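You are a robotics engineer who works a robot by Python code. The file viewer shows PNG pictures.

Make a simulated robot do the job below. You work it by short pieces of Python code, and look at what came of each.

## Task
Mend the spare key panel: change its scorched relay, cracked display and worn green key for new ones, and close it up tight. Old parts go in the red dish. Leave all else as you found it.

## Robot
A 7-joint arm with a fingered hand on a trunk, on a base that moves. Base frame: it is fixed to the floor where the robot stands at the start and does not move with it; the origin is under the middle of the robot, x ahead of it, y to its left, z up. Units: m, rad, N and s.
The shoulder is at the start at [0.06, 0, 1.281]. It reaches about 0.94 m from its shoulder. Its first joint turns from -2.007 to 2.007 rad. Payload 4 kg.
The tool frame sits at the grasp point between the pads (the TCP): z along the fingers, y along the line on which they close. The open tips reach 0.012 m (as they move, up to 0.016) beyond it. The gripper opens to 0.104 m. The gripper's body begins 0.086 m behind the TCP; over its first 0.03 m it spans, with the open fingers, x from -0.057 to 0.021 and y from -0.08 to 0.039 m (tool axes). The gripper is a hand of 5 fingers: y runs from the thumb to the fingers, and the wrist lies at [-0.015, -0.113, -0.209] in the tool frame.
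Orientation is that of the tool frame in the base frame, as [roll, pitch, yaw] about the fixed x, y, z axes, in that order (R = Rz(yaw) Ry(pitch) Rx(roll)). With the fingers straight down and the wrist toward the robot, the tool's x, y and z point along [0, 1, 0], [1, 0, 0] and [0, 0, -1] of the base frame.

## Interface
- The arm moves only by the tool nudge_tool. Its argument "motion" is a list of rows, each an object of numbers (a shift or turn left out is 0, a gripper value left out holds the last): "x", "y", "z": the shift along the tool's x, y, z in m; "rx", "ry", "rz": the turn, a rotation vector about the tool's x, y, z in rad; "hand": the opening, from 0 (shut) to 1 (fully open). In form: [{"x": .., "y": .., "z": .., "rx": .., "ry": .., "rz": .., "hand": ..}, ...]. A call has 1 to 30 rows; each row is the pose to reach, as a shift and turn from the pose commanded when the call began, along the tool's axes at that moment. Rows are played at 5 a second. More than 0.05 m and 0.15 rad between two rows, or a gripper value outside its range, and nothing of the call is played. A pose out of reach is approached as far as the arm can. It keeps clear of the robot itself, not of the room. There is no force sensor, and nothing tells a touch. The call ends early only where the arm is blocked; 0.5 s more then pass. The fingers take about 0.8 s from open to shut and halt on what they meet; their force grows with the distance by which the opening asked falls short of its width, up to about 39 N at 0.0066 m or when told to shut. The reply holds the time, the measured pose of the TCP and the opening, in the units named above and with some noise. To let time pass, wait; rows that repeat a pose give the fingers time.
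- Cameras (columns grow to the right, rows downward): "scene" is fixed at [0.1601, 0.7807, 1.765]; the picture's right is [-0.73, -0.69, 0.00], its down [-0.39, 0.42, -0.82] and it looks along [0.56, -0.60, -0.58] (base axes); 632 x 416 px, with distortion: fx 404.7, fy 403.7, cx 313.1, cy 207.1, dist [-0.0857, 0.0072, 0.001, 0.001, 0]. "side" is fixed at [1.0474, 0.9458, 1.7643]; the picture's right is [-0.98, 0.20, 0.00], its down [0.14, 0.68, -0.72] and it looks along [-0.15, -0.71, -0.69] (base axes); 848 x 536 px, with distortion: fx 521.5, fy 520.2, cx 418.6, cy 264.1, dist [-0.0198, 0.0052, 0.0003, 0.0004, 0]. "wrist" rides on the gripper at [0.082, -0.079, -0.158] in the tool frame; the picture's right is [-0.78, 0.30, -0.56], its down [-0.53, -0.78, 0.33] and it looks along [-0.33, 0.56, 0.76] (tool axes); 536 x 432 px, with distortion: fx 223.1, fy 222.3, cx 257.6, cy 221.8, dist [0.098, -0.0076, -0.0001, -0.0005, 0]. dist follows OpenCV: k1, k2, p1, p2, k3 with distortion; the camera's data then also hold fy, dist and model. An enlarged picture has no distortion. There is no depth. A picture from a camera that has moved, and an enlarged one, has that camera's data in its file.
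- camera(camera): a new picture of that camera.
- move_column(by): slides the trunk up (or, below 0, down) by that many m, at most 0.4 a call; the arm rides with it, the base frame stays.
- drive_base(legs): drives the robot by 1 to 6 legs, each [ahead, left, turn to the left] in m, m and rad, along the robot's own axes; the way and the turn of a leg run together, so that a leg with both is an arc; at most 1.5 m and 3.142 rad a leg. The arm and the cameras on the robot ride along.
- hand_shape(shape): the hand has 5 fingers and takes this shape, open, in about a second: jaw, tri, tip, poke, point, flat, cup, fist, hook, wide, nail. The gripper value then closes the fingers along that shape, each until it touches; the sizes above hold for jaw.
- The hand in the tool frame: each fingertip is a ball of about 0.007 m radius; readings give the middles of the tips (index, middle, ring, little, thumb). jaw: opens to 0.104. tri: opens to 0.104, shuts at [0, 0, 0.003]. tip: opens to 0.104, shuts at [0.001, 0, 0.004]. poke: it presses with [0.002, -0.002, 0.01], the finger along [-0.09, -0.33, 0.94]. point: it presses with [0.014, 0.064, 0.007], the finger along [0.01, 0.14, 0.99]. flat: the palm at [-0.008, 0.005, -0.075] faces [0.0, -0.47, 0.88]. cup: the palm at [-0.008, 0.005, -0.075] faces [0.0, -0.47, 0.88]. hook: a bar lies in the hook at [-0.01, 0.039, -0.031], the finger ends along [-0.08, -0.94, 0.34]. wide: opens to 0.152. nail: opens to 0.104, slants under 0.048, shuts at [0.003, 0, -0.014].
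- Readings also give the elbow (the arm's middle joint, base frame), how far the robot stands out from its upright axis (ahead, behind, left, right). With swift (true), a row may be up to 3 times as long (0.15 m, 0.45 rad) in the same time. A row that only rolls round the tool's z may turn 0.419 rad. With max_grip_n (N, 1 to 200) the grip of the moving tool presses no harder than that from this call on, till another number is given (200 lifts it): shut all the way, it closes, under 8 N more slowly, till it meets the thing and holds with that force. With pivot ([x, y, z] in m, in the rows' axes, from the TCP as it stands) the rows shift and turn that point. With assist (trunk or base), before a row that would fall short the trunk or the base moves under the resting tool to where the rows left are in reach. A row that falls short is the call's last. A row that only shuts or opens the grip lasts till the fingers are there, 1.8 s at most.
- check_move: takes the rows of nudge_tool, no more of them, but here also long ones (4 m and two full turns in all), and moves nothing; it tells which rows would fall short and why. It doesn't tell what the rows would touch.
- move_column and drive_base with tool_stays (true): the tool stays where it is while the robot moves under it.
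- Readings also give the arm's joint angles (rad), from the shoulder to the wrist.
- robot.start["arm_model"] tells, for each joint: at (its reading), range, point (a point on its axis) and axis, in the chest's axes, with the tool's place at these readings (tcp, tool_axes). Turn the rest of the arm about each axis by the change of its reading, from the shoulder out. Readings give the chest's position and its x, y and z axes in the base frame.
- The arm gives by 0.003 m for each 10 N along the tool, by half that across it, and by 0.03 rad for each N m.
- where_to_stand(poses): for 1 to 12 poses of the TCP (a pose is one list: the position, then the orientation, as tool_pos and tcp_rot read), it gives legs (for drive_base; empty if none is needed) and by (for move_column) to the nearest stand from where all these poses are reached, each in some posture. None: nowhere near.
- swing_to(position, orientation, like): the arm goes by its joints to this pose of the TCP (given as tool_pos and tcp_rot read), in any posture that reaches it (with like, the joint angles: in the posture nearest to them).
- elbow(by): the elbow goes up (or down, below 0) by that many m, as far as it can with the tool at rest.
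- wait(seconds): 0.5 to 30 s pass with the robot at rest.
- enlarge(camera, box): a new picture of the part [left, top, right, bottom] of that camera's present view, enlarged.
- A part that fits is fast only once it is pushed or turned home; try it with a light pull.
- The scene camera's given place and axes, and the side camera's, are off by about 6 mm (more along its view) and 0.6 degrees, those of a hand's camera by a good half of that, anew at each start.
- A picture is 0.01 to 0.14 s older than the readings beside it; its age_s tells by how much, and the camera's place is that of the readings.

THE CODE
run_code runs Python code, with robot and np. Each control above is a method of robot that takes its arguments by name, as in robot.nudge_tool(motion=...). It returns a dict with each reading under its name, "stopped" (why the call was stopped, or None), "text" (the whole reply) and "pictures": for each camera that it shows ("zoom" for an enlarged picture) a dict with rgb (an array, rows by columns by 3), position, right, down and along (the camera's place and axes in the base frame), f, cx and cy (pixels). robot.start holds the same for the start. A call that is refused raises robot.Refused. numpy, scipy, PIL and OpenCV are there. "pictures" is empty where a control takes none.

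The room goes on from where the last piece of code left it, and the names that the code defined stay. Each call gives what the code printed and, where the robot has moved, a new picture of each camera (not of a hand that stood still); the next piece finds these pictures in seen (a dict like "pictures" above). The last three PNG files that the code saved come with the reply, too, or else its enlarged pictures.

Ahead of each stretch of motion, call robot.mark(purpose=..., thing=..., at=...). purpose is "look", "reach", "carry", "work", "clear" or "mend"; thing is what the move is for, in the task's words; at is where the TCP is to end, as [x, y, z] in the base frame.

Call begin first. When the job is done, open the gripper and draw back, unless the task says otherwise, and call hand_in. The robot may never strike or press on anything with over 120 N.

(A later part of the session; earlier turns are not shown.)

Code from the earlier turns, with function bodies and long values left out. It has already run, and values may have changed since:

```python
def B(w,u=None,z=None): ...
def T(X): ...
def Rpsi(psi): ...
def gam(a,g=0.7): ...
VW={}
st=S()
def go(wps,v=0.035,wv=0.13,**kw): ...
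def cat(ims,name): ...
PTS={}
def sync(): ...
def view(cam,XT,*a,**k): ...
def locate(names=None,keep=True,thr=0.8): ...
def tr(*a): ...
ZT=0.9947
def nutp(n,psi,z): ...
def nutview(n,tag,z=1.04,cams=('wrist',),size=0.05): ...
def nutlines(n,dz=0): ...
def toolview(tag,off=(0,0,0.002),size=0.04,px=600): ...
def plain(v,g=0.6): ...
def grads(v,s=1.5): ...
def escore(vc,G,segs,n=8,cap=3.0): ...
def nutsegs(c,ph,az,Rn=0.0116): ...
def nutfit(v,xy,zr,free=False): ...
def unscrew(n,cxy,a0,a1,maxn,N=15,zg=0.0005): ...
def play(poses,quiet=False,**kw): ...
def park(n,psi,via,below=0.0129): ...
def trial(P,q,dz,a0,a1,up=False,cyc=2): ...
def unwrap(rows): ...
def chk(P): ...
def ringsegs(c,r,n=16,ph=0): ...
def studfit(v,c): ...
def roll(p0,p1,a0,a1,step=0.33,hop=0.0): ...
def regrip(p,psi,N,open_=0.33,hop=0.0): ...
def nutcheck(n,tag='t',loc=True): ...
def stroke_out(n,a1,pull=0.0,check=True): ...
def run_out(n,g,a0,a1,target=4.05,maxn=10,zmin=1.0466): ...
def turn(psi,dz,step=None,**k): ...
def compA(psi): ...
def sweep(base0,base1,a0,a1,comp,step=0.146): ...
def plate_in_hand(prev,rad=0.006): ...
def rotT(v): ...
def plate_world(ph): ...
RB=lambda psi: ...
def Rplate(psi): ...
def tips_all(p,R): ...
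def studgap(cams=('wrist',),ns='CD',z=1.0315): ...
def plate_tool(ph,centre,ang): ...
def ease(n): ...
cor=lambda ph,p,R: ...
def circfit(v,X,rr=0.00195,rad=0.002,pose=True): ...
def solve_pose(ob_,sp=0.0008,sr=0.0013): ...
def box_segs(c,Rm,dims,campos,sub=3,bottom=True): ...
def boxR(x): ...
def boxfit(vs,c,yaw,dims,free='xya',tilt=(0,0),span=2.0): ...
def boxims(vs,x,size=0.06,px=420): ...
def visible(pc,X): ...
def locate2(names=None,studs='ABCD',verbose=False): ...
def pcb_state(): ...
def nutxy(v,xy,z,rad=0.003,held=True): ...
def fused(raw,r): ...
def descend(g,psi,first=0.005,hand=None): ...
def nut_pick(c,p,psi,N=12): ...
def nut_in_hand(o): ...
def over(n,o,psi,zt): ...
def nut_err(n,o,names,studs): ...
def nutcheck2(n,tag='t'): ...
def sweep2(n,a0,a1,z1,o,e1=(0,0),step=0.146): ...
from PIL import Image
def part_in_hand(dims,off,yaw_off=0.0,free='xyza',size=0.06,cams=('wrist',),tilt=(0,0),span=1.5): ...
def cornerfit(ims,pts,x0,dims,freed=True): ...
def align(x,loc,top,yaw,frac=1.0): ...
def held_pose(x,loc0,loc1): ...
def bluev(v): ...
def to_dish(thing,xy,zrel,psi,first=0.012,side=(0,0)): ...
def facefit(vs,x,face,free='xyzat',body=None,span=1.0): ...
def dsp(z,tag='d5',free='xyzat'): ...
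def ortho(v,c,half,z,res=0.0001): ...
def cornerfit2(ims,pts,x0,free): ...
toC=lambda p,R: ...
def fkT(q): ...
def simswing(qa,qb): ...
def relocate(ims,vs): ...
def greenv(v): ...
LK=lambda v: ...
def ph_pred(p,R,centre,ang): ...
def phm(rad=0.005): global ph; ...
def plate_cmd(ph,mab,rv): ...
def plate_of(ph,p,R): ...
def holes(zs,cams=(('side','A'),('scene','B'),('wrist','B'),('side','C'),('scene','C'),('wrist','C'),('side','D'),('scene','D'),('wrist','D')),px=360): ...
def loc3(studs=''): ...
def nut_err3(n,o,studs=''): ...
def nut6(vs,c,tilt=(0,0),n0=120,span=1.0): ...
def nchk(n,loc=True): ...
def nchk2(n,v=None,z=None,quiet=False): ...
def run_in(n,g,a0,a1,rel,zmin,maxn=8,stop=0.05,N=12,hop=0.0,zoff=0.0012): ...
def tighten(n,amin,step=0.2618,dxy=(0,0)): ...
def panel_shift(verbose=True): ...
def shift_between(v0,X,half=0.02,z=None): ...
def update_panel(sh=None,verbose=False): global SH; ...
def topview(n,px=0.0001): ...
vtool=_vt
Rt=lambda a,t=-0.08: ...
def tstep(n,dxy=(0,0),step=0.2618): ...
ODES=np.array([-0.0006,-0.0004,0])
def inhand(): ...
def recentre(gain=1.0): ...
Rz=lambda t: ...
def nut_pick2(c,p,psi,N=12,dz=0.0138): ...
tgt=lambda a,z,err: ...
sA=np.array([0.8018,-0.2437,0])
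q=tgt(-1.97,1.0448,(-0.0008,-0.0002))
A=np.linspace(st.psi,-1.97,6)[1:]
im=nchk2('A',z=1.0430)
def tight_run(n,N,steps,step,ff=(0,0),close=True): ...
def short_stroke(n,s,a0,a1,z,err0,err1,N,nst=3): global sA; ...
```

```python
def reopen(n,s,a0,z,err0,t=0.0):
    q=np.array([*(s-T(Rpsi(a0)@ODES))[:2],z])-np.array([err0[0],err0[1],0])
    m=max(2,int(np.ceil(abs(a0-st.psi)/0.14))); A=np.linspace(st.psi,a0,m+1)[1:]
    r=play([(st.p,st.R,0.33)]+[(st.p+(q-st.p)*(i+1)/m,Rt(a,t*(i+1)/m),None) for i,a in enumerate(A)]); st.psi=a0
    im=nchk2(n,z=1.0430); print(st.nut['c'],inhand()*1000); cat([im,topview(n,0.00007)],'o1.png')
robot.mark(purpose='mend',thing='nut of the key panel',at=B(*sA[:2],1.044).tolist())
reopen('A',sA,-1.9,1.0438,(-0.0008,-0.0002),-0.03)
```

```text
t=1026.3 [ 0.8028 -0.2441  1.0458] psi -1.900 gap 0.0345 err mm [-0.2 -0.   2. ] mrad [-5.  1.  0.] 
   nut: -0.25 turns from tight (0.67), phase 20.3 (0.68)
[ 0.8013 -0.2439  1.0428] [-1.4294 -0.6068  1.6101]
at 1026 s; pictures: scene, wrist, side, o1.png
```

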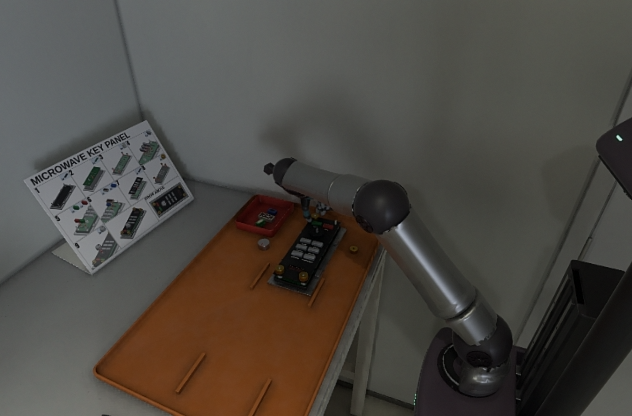

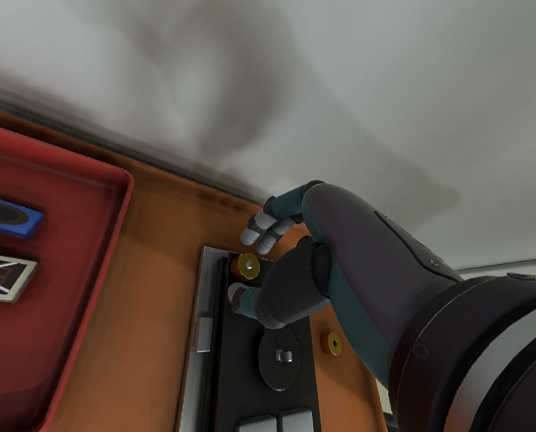

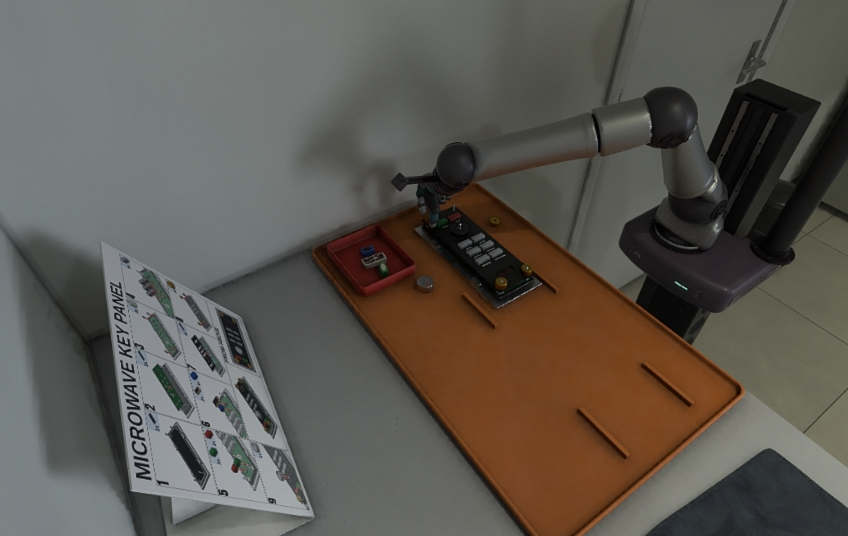

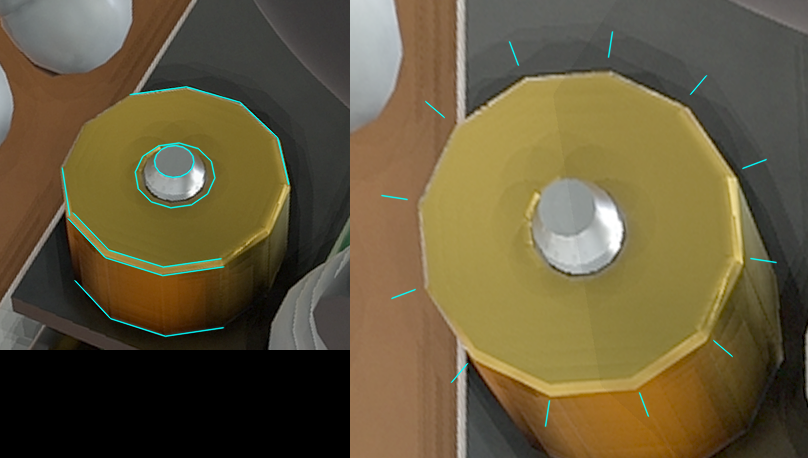

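```python
robot.mark(purpose='work',thing='nut of the key panel',at=B(*st.p).tolist())
q=st.p+recentre()+[0,0,-0.001]
r=play([(q,st.R,None),(q,st.R,0.0)],max_grip_n=16); nchk2('A',z=1.043); print('   closed',(inhand()*1000).round(1),r['finger_gap'],(np.array(r['fingertips'])[[0,1,4]]*1000).round(1).tolist())
D=tight_run('A',16,2,0.24,close=False)
```

```text
t=1027.9 [ 0.8025 -0.2445  1.0458] psi -1.903 gap 0.0065 err mm [ 0.2 -0.9  3. ] mrad [-2.  2. -3.] 
   nut: -0.24 turns from tight (0.60), phase 16.3 (0.57)
   closed [-1.4 -1.2  1.5] 0.0065 [[8.7, 7.2, 4.7], [-8.4, 11.4, 5.6], [-0.2, -14.6, 2.9]]
   nut: -0.25 turns from tight (0.62), phase 7.9 (0.57)
   psi -2.14 followed 8.4 deg in hand [-0.7 -0.8  0.8] gap 0.0025 [[10.9, 7.5, 4.5], [-9.1, 10.7, 5.0], [-2.1, -12.8, 2.7]]
   plate shift mm [0.18 3.3 ] turn mrad -6.4 n 16
at 1029 s; pictures: scene, wrist, side, o1.png
```

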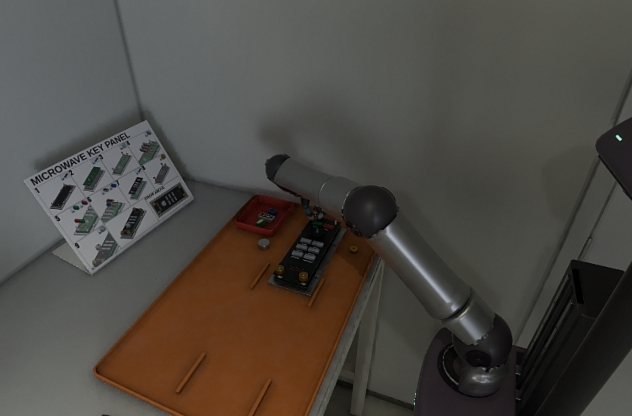

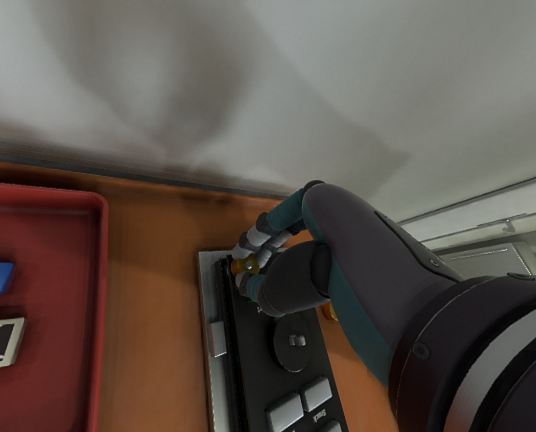

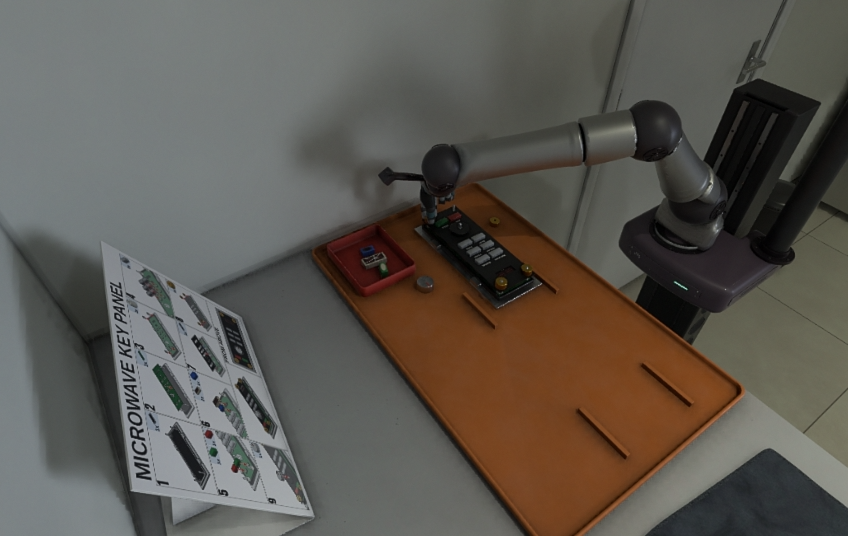

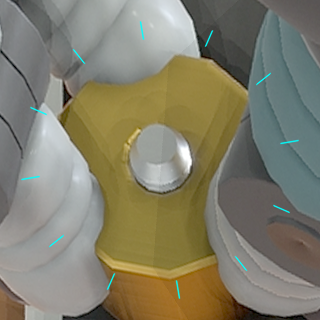

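```python
ims=[topview('A',0.00007)]
d,im,r=tstep('A',(0,0),step=0.24); ims.append(topview('A',0.00007)); panel_shift(False)
cat(ims,'o1.png')
```

```text
nut: -0.10 turns from tight (0.63), phase 2.5 (0.57)
   psi -2.38 followed 5.5 deg in hand [1.3 0.8 0.2] gap 0.0008 [[12.5, 6.4, 5.5], [-9.6, 8.2, 4.3], [-3.9, -11.0, 3.5]]
   plate shift mm [0.23 3.16] turn mrad -5.7 n 16
at 1031 s; pictures: scene, wrist, side, o1.png
```

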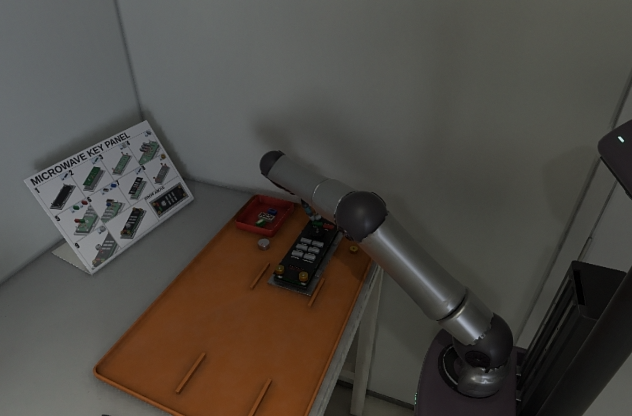

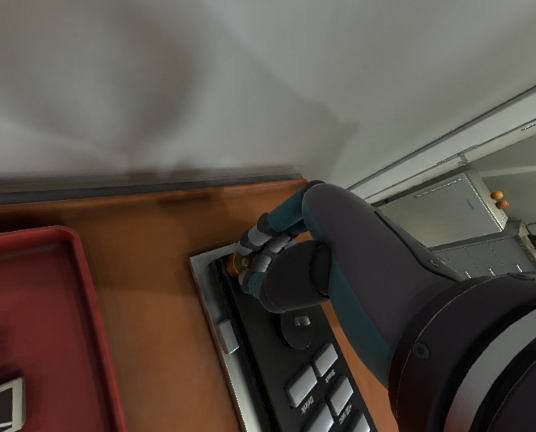

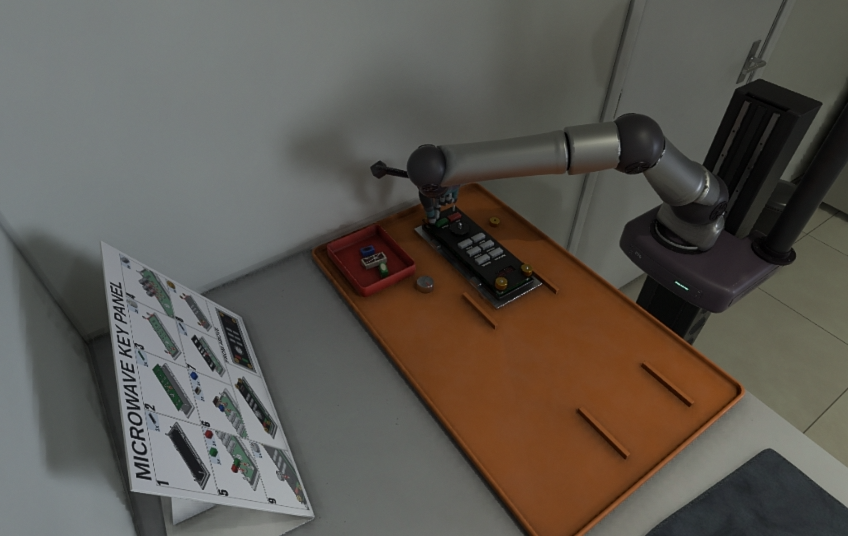

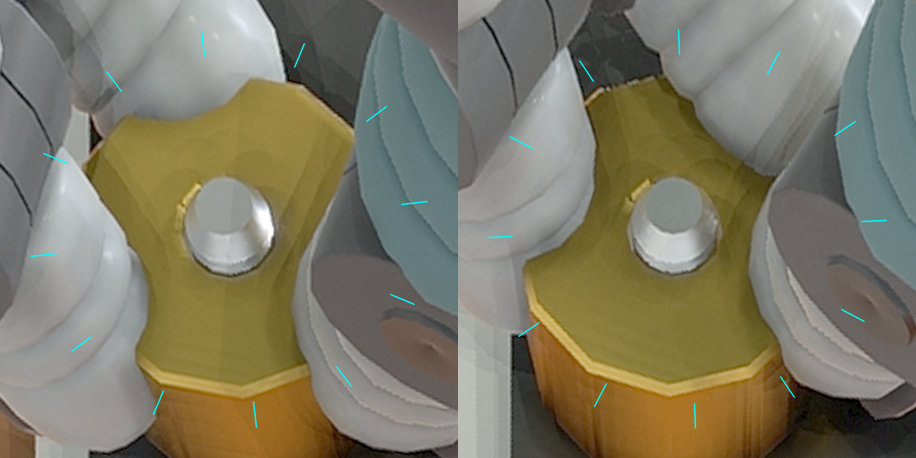

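```python
mv=update_panel(); sA=np.array([*(PTS['sA'][:2]+[-0.001,-0.0002]),0]); print(sA)
Rt0=Rt
def reopen(n,s,a0,z,err0,t0=0.0,t1=0.0):
    q=np.array([*(s-T(Rpsi(a0)@ODES))[:2],z])-np.array([err0[0],err0[1],0])
    m=max(2,int(np.ceil(abs(a0-st.psi)/0.14))); A=np.linspace(st.psi,a0,m+1)[1:]
    r=play([(st.p,st.R,0.33)]+[(st.p+(q-st.p)*(i+1)/m,Rt(a,t0+(t1-t0)*(i+1)/m),None) for i,a in enumerate(A)]); st.psi=a0
    im=nchk2(n,z=1.0430); print(st.nut['c'],inhand()*1000); cat([im,topview(n,0.00007)],'o1.png')
reopen('A',sA,-1.92,1.0430,(-0.0002,-0.0002),-0.03,-0.03)
```

```text
plate shift mm [0.23 3.16] turn mrad -5.7 n 16
[ 0.8013 -0.2436  0.    ]
t=1032.9 [ 0.8023 -0.2426  1.0438] psi -1.921 gap 0.0361 err mm [0.4 1.3 0.8] mrad [ 3.  5. -1.] 
   nut: -0.21 turns from tight (0.70), phase 26.8 (0.67)
[ 0.8025 -0.2426  1.0429] [ 0.2233 -0.791  -0.0521]
at 1033 s; pictures: scene, wrist, side, o1.png
```

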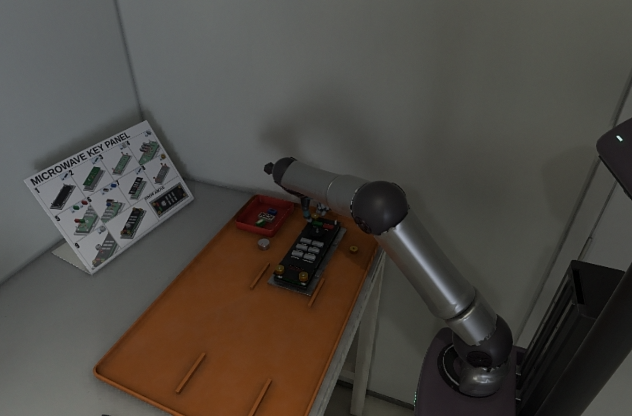

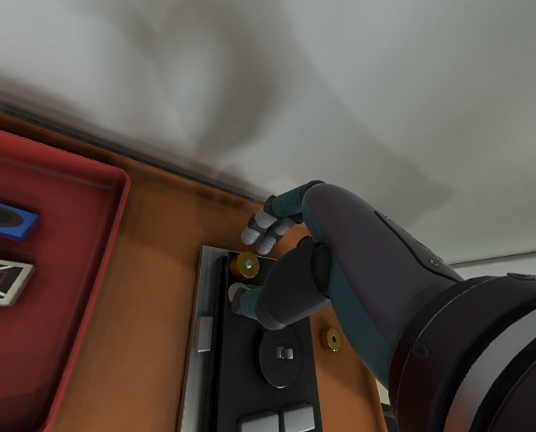

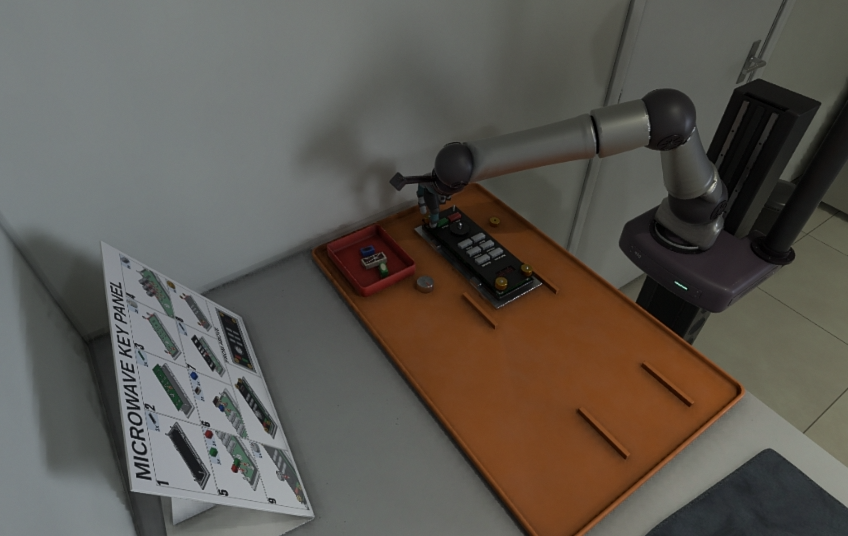

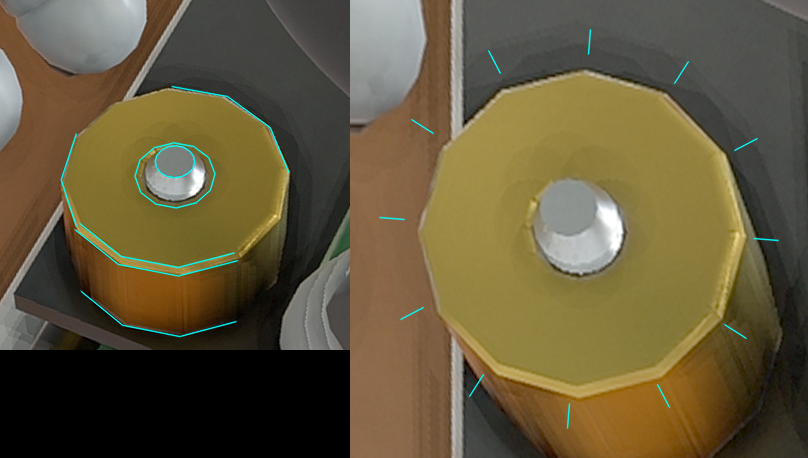

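```python
q=st.p+recentre()+T(st.R@np.array([0.0005,0,0]))*[1,1,0]
r=play([(q,st.R,None),(q,st.R,0.0)],max_grip_n=18); nchk2('A',z=1.043); print('   closed',(inhand()*1000).round(1),r['finger_gap'],(np.array(r['fingertips'])[[0,1,4]]*1000).round(1).tolist())
ims=[topview('A',0.00007)]
d,im,r=tstep('A',(0.0004,0),step=0.26); ims.append(topview('A',0.00007)); panel_shift(False)
cat(ims,'o1.png')
```

```text
t=1034.4 [ 0.8027 -0.2441  1.0442] psi -1.925 gap 0.0124 err mm [-0.6 -0.1  1.2] mrad [-2.  9. -5.] 
   nut: -0.16 turns from tight (0.63), phase 27.6 (0.59)
   closed [-1.5 -2.5 -0. ] 0.0124 [[10.9, 9.2, 5.3], [-8.6, 12.0, 5.4], [-0.6, -20.3, 2.9]]
   nut: -0.45 turns from tight (0.53), phase 11.6 (0.41)
   psi -2.18 followed 16.0 deg in hand [-4.5 -0.6  1.8] gap 0.0059 [[8.9, 2.8, 3.3], [-8.1, 13.1, 5.8], [0.7, -10.1, 1.1]]
   plate shift mm [0.27 3.09] turn mrad -5.1 n 16
at 1036 s; pictures: scene, wrist, side, o1.png
```

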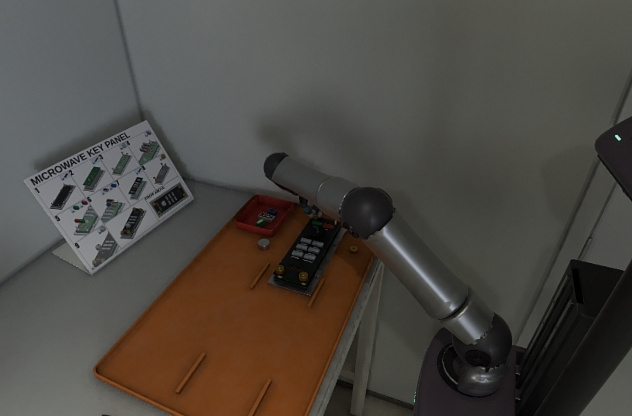

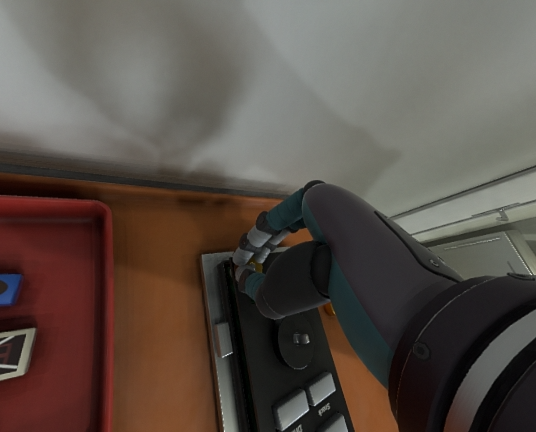

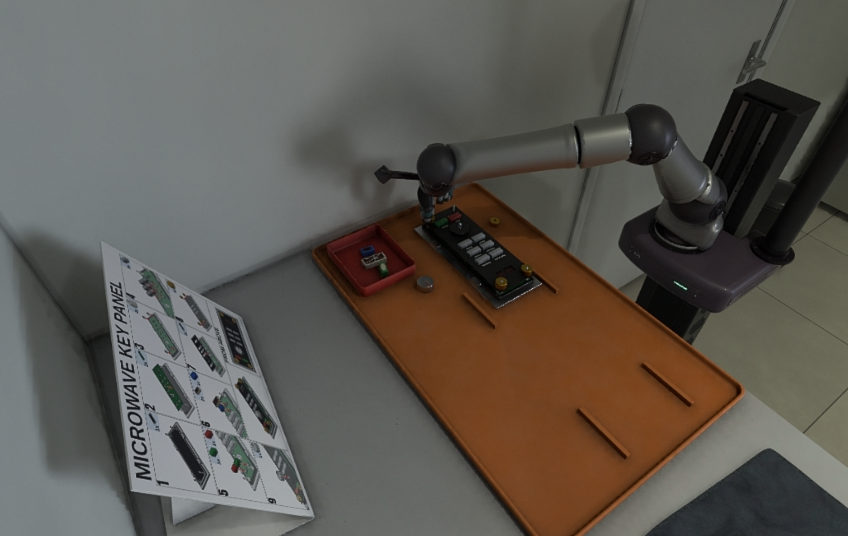

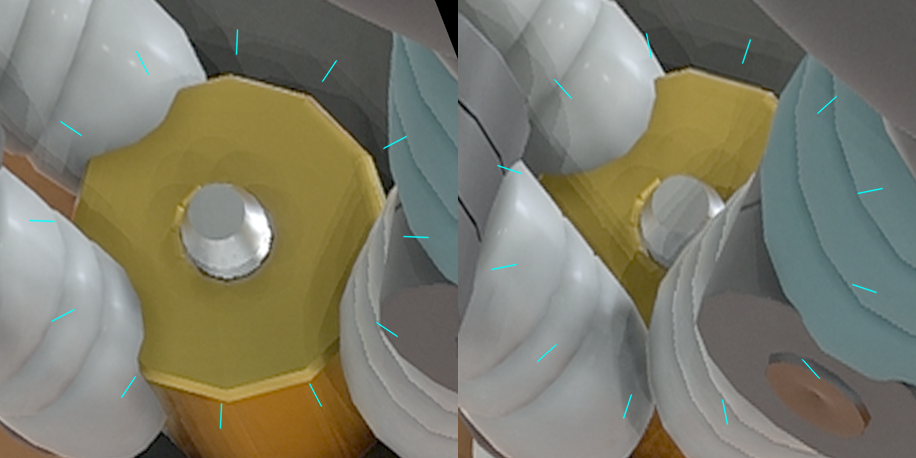

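```python
robot.mark(purpose='clear',thing='nut of the key panel',at=B(*(st.p+[0,0,0.022])).tolist())
r=play([(st.p,st.R,0.35),(st.p+[0,0,0.008],st.R,None),(st.p+[0,0,0.022],Rpsi(st.psi+0.08),None)],quiet=True); st.psi+=0.08
im=nchk2('A',v=view('wrist',np.array([*sA[:2],1.043]),0.045,600),z=1.043) if False else None
v=view('wrist',np.array([*sA[:2],1.043]),0.05,600); imA=Image.fromarray(gam(ortho(v,np.array([*sA[:2],1.043]),(0.018,0.018),1.043,0.00008),0.55))
aB=0.15; gB=np.array([0.661,-0.184,1.0245])
robot.mark(purpose='reach',thing='nut of the key panel',at=B(0.661,-0.184,ZT+0.0138).tolist())
wps=[(np.array([0.745,-0.235,1.075]),-0.6,0.35),(np.array([0.69,-0.205,1.068]),aB,None),(gB+[0,0,0.018],aB,None,0.025),(gB,aB,None,0.012)]
r=go(wps,wv=0.145); st.psi=aB
v=view('wrist',np.array([0.661,-0.184,ZT+0.012]),0.05,600); p,R=vtool(v); c,s,im=nutxy(v,[0.661,-0.184],ZT+0.012,rad=0.008)
print(c,p,s,r['joint angles']); cat([im,imA],'o1.png')
```

```text
t=1042.4 [ 0.6609 -0.1841  1.0265] psi 0.150 gap 0.0364 err mm [-0.1 -0.1  2. ] mrad [0. 6. 0.] 
[ 0.6605 -0.1854  1.0067] [ 0.6606 -0.1837  1.025 ] 0.9170382234365094 [1.098, 0.237, 0.244, 1.918, 0.728, 0.77, -1.494]
at 1042 s; pictures: scene, wrist, side, o1.png
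```

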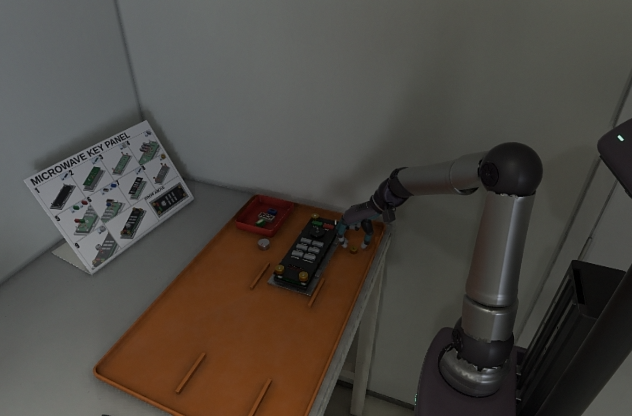

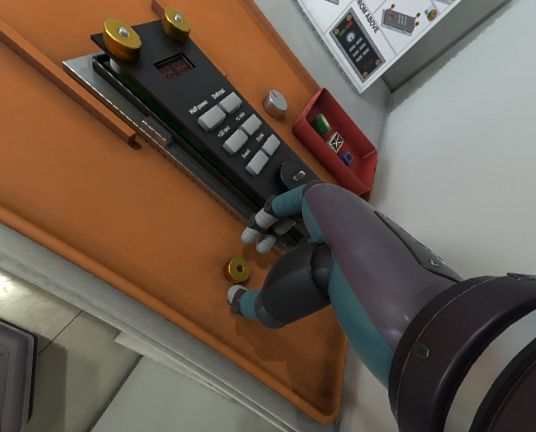

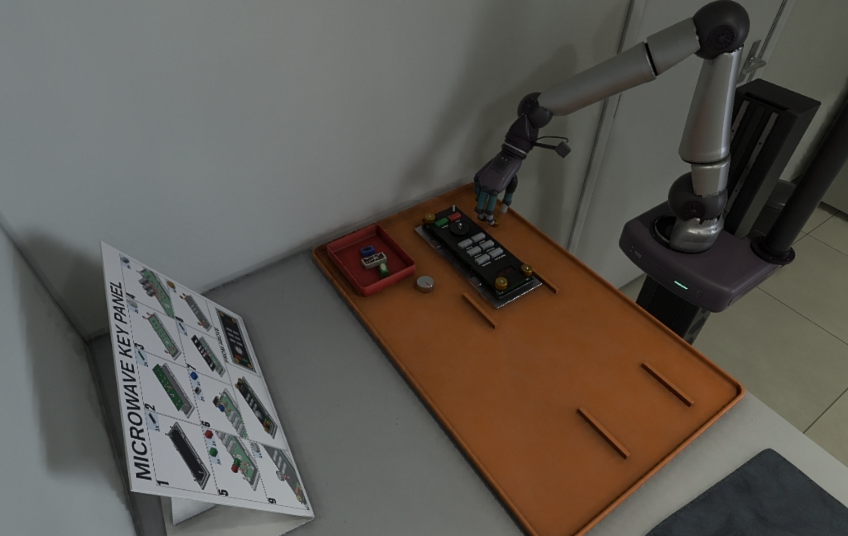

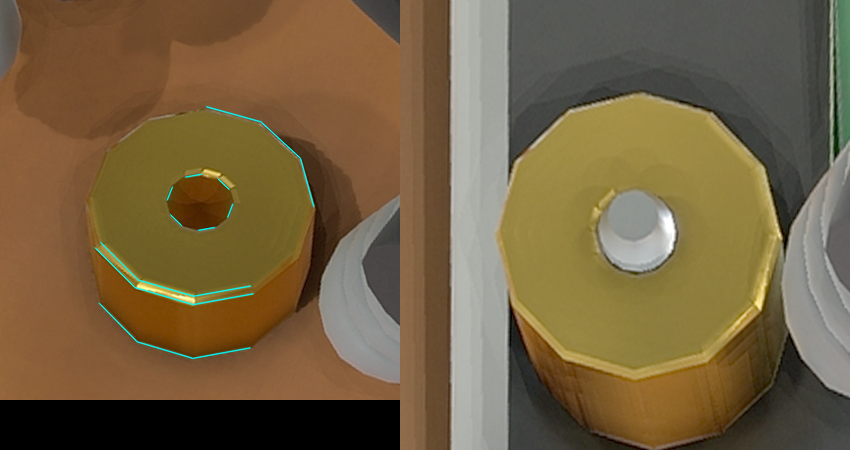

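```python
oB,im=nut_pick2(c-T(Rpsi(aB)@np.array([-0.0002,-0.0006,0])),p,aB,12,dz=0.0126); im.save('o1.png'); print(st.last['joint angles'])
```

```text
t=1045.2 [ 0.6598 -0.1848  1.0079] psi 0.149 gap 0.0164 err mm [-1.7  0.6  0.6] mrad [ 2.  6. -1.] 
   nut in hand mm [-0.1  0.2  0.3] score 0.87 tool z 1.0070 [[9.3, 14.5, 4.4], [-9.0, 14.9, 4.2], [0.3, -16.1, 2.8]]
[1.105, 0.269, 0.25, 1.937, 0.752, 0.73, -1.543]
at 1045 s; pictures: scene, wrist, side, o1.png
```

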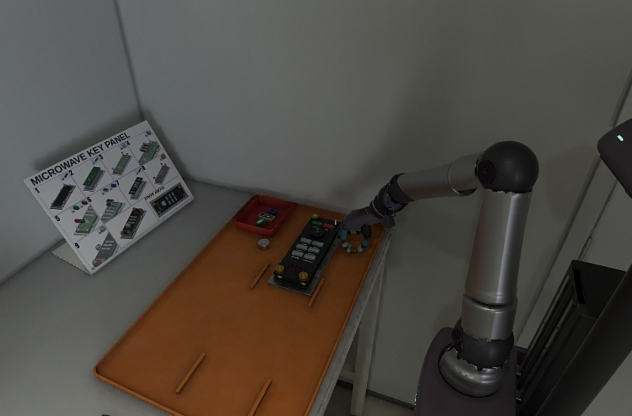

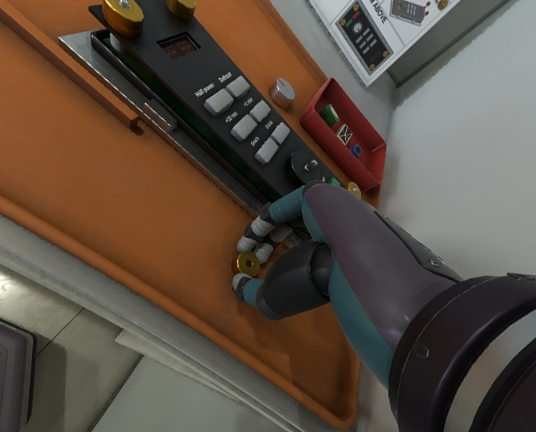

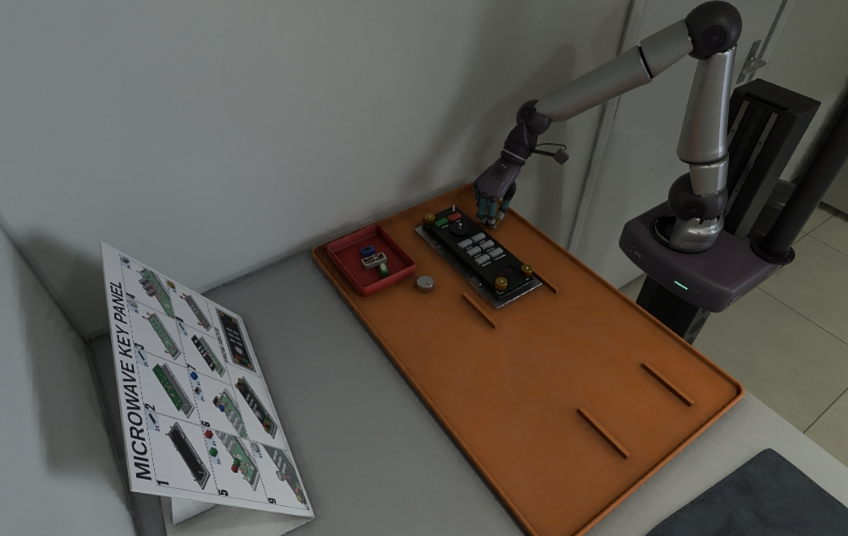

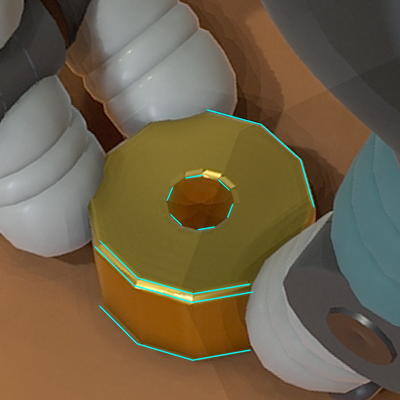

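```python
mv=update_panel()
g=over('B',oB,aB,1.0608)+[-0.0008,0,0]
robot.mark(purpose='carry',thing='nut of the key panel',at=B(*over('B',oB,aB,1.0473)).tolist())
r=go([(st.p+[0,0,0.006],aB,None,0.004),(np.array([st.p[0]+0.004,st.p[1]-0.008,1.056]),aB,None,0.022),(g+[-0.014,0.008,0.005],aB,None,0.03),(g,aB,None,0.012)])
oB,e,im=nut_err3('B',oB,'')
x,ims=nut6([VW['t']],PTS['sB']+e); print(r['joint angles'])
cat([im]+ims,'o1.png')
```

```text
plate shift mm [0.27 3.1 ] turn mrad -5.2 n 16
t=1048.2 [ 0.734  -0.2425  1.0623] psi 0.149 gap 0.0165 err mm [-1.5  0.9  1.2] mrad [ 2.  6. -1.] 
   located [ 0.7341 -0.2429  1.0617] psi 0.1470 tilt [-0.004   0.0025] vs cmd [-1.3  0.5  0.5] vs reading [ 0.2 -0.4 -0.6] ['Ldef', 'Lhalf', 'L1', 'L10', 'Ldr', 'Lsn', 'Lsta', 'Lsto'] rms mm 0.02
   nut in hand mm [-0.1  0.1  0.3] score 0.95 at [ 0.7343 -0.243   1.0613]
   nut vs stud mm [-2.2  0.5 16.1]
   nut top [ 0.7337 -0.2426  1.0624] tilt [-0.014  0.018] score 1.81
[0.998, 0.424, 0.209, 1.543, 0.578, 0.88, -1.278]
at 1048 s; pictures: scene, wrist, side, o1.png
```

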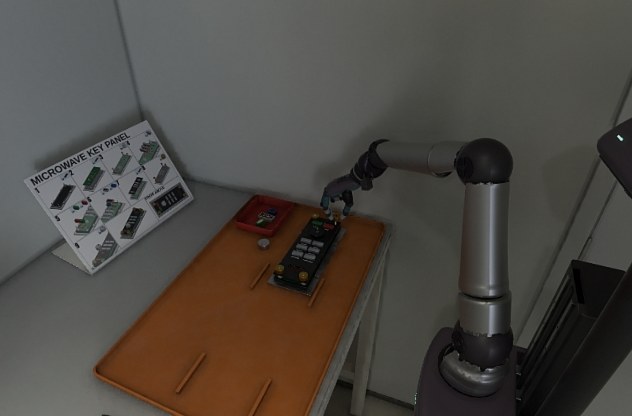

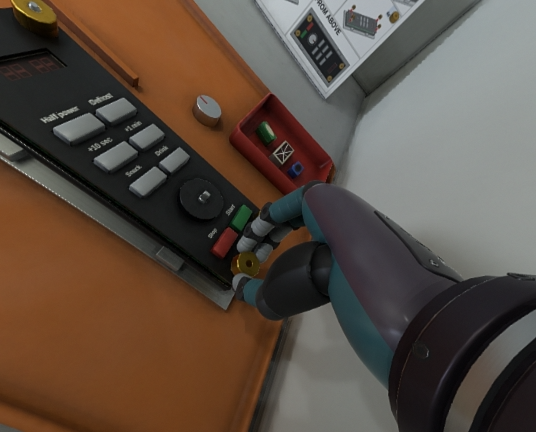

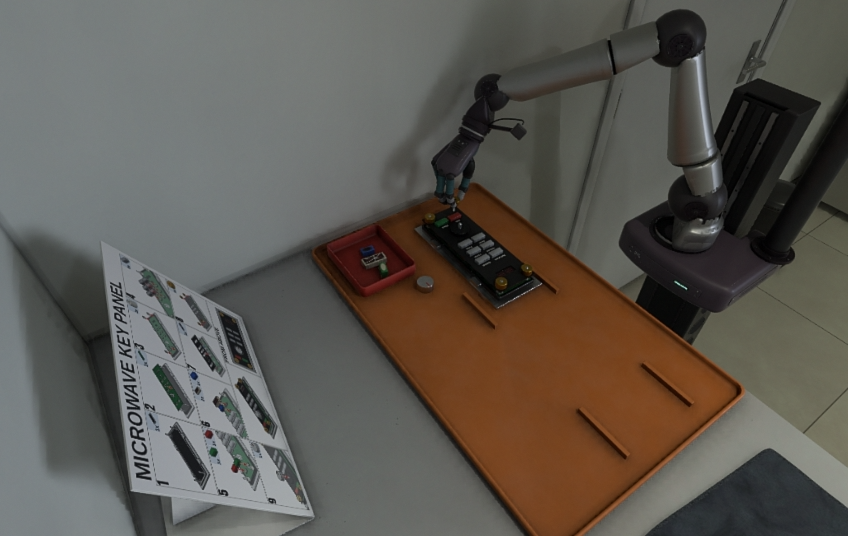

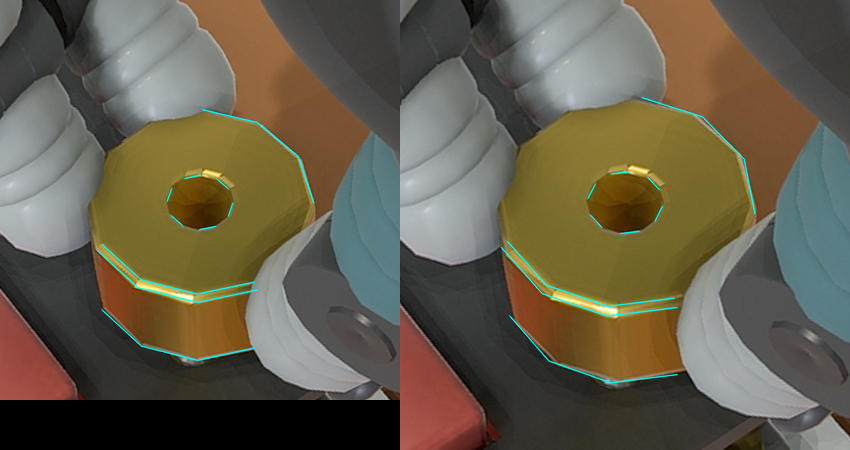

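```python
SOFF=np.array([-0.0008,-0.0002,0])
e2=e-SOFF
r=play([(st.p+[-e2[0],-e2[1],-0.0025],st.R,None)])
oB,e,im=nut_err3('B',oB,''); im.save('o1.png')
```

```text
t=1048.8 [ 0.7357 -0.2425  1.0593] psi 0.150 gap 0.0165 err mm [-1.2  1.6  0.7] mrad [2. 6. 0.] 
   located [ 0.7362 -0.2429  1.0587] psi 0.1481 tilt [-0.0042  0.0026] vs cmd [-0.7  1.1  0.1] vs reading [ 0.5 -0.5 -0.6] ['Ldef', 'Lhalf', 'L1', 'L10', 'Ldr', 'Lsn', 'Lsta', 'Lsto'] rms mm 0.03
   nut in hand mm [-0.1  0.1  0.3] score 0.96 at [ 0.7363 -0.243   1.0584]
   nut vs stud mm [-0.2  0.4 13.2]
at 1049 s; pictures: scene, wrist, side, o1.png
```

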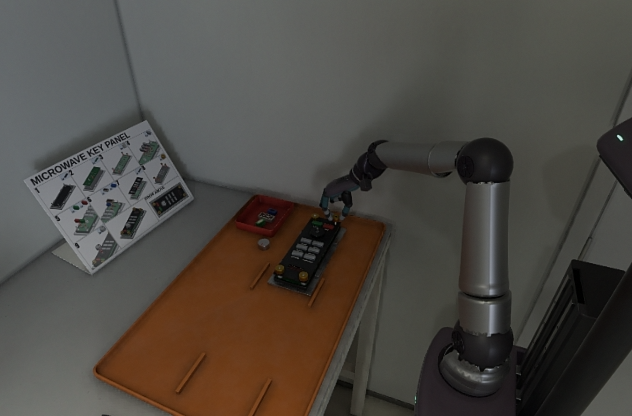

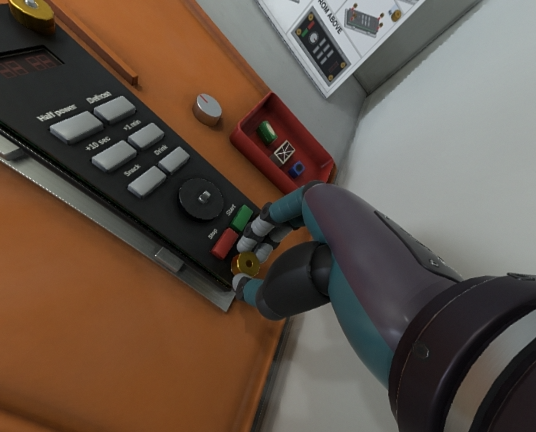

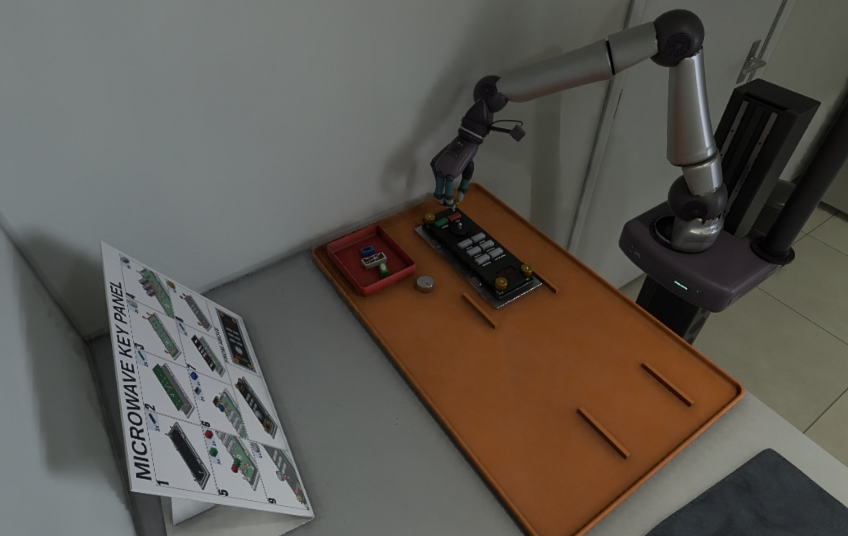

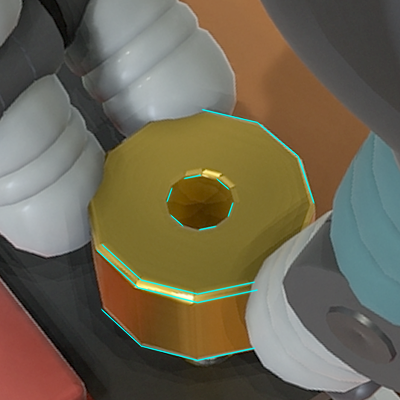

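```python
e2=e-SOFF*0.5; p0=st.p+[-e2[0],-e2[1],0]; zt=1.0452+e[2]
r=play([(p0+[0,0,dz],st.R,None) for dz in (-0.002,-0.005,-0.008,1.0473-zt)])
oB,e,im=nut_err3('B',oB,''); im2=nchk2('B',z=1.0473); cat([im,im2],'o1.png'); print(st.p)
```

```text
t=1050.2 [ 0.736  -0.2445  1.0473] psi 0.149 gap 0.0158 err mm [-0.6  0.1 -0.2] mrad [ 2.  6. -1.] 
   located [ 0.7363 -0.2443  1.0475] psi 0.1480 tilt [-0.0039  0.0034] vs cmd [-0.4  0.3 -0.1] vs reading [0.2 0.2 0.2] ['Ldef', 'Lhalf', 'L1', 'L10', 'Ldr', 'Lsn', 'Lsta', 'Lsto'] rms mm 0.02
   nut in hand mm [ 0.5 -0.   0.3] score 0.97 at [ 0.7362 -0.2439  1.0471]
   nut vs stud mm [-0.3 -0.4  1.9]
   nut: 4.05 turns from tight (0.79), phase 17.0 (0.68)
[ 0.7367 -0.2446  1.0475]
at 1050 s; pictures: scene, wrist, side, o1.png
```

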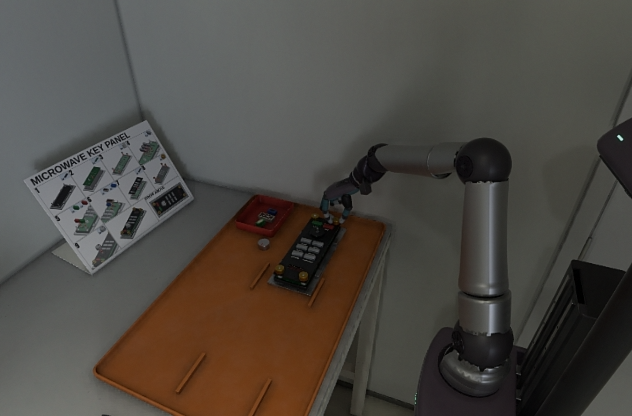

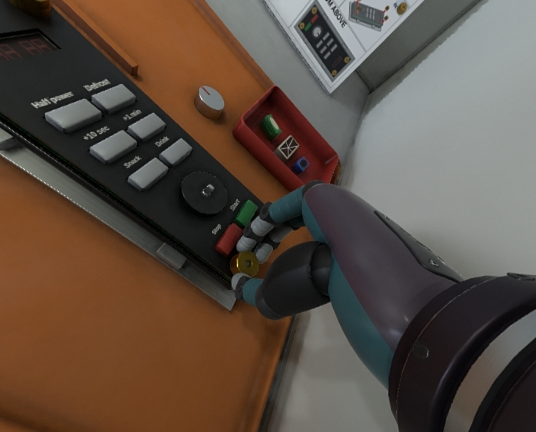

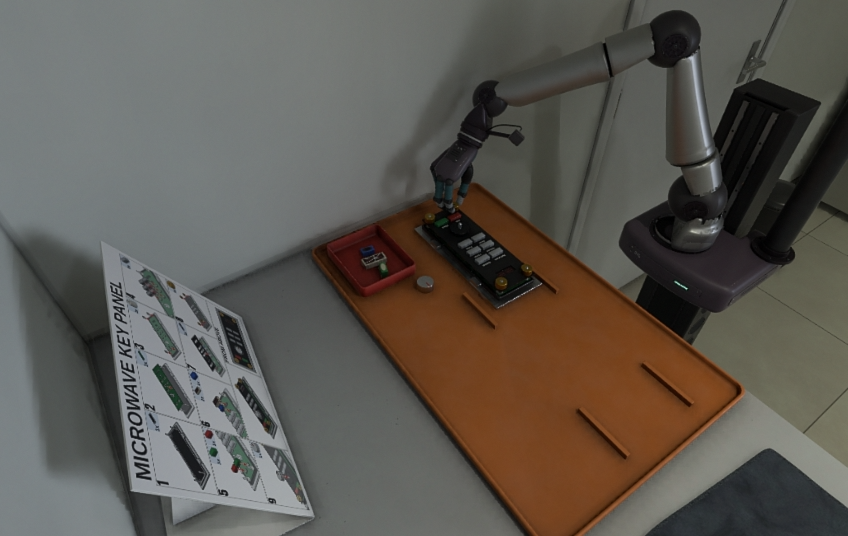

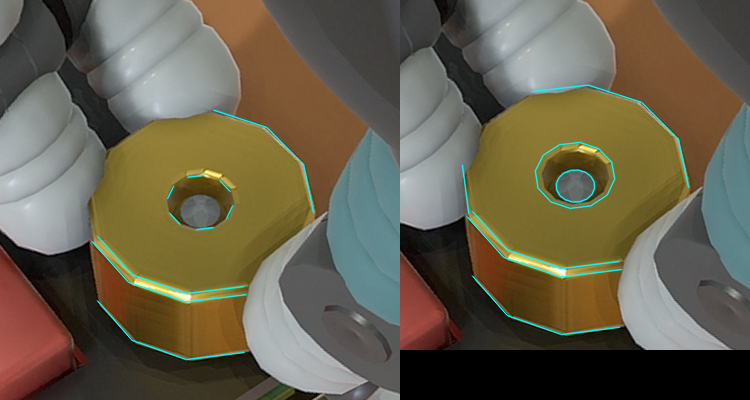

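```python
robot.mark(purpose='work',thing='nut of the key panel',at=B(*st.p).tolist())
r=play(sweep2('B',aB,-2.7,st.p[2]-0.0003,np.array([0.0001,-0.0002,0]),(0.0010,0.0))); st.psi=-2.7
loc3(''); im=nchk2('B',z=1.0467); print(st.nut['c'],PTS['sB'],inhand()*1000, r['joint angles'],st.p); im.save('o1.png')
```

```text
t=1054.8 [ 0.7355 -0.241   1.0478] psi -2.699 gap 0.0162 err mm [0.3 2.5 0.6] mrad [-6.  6.  1.] 
   located [ 0.7341 -0.2421  1.0472] psi -2.6988 tilt [-0.0045 -0.0062] vs cmd [-1.2  1.4 -0.1] vs reading [-1.5 -1.1 -0.6] ['L10', 'Lsn', 'Lsta', 'Lsto'] rms mm 0.04
   nut: 3.59 turns from tight (0.86), phase 15.3 (0.74)
[ 0.7358 -0.2436  1.0467] [ 0.7365 -0.2435  1.0452] [ 2.1559 -0.9074  0.4782] [0.007, 0.904, -0.927, 1.084, 0.07, 1.66, 1.913] [ 0.7353 -0.2435  1.0472]
at 1055 s; pictures: scene, wrist, side, o1.png
```

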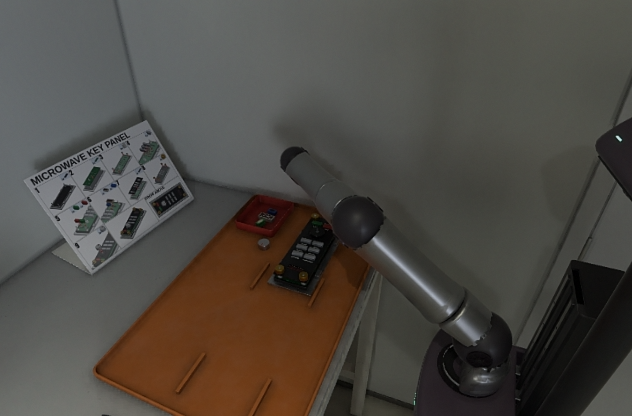

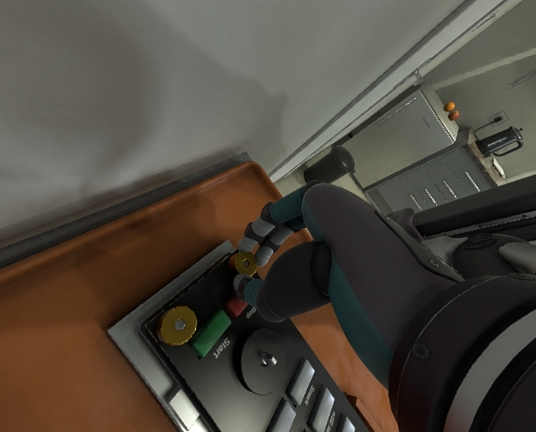

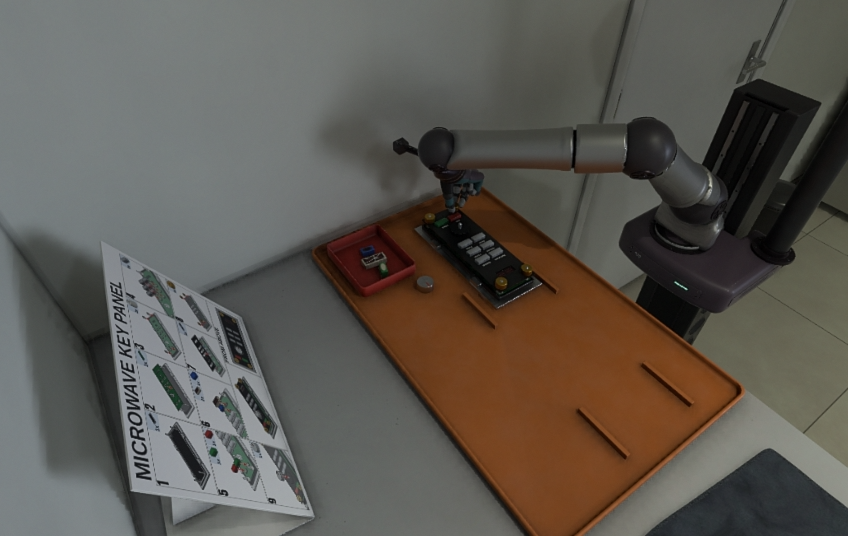

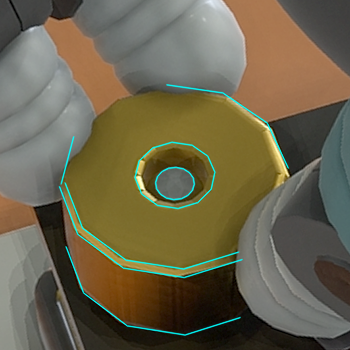

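```python
sB=np.array([0.7360,-0.2437,0]); gB=np.array([0.7368,-0.2443])
q=np.array([*gB,1.0480])
r=play([(st.p,st.R,0.33)]+roll(st.p,q,st.psi,0.15,0.40,0.002)); st.psi=0.15
loc3(''); im=nchk2('B',z=1.0467); print(st.nut['c'],inhand()*1000, r['joint angles'],st.p); im.save('o1.png')
```

```text
t=1058.3 [ 0.7365 -0.2445  1.0469] psi 0.149 gap 0.0333 err mm [-0.3 -0.2 -1.1] mrad [ 4.  0. -1.] 
   located [ 0.7364 -0.2442  1.047 ] psi 0.1489 tilt [0.0009 0.0044] vs cmd [-0.4  0.1 -1. ] vs reading [-0.1  0.3  0.1] ['Ldef', 'Lhalf', 'L1', 'L10', 'Ldr', 'Lsn', 'Lsta', 'Lsto'] rms mm 0.02
   nut: 3.64 turns from tight (0.90), phase 12.3 (0.73)
[ 0.7361 -0.2438  1.0467] [ 0.4096 -0.237   0.2735] [1.018, 0.449, 0.237, 1.559, 0.581, 0.843, -1.299] [ 0.7368 -0.2443  1.048 ]
at 1058 s; pictures: scene, wrist, side, o1.png
```

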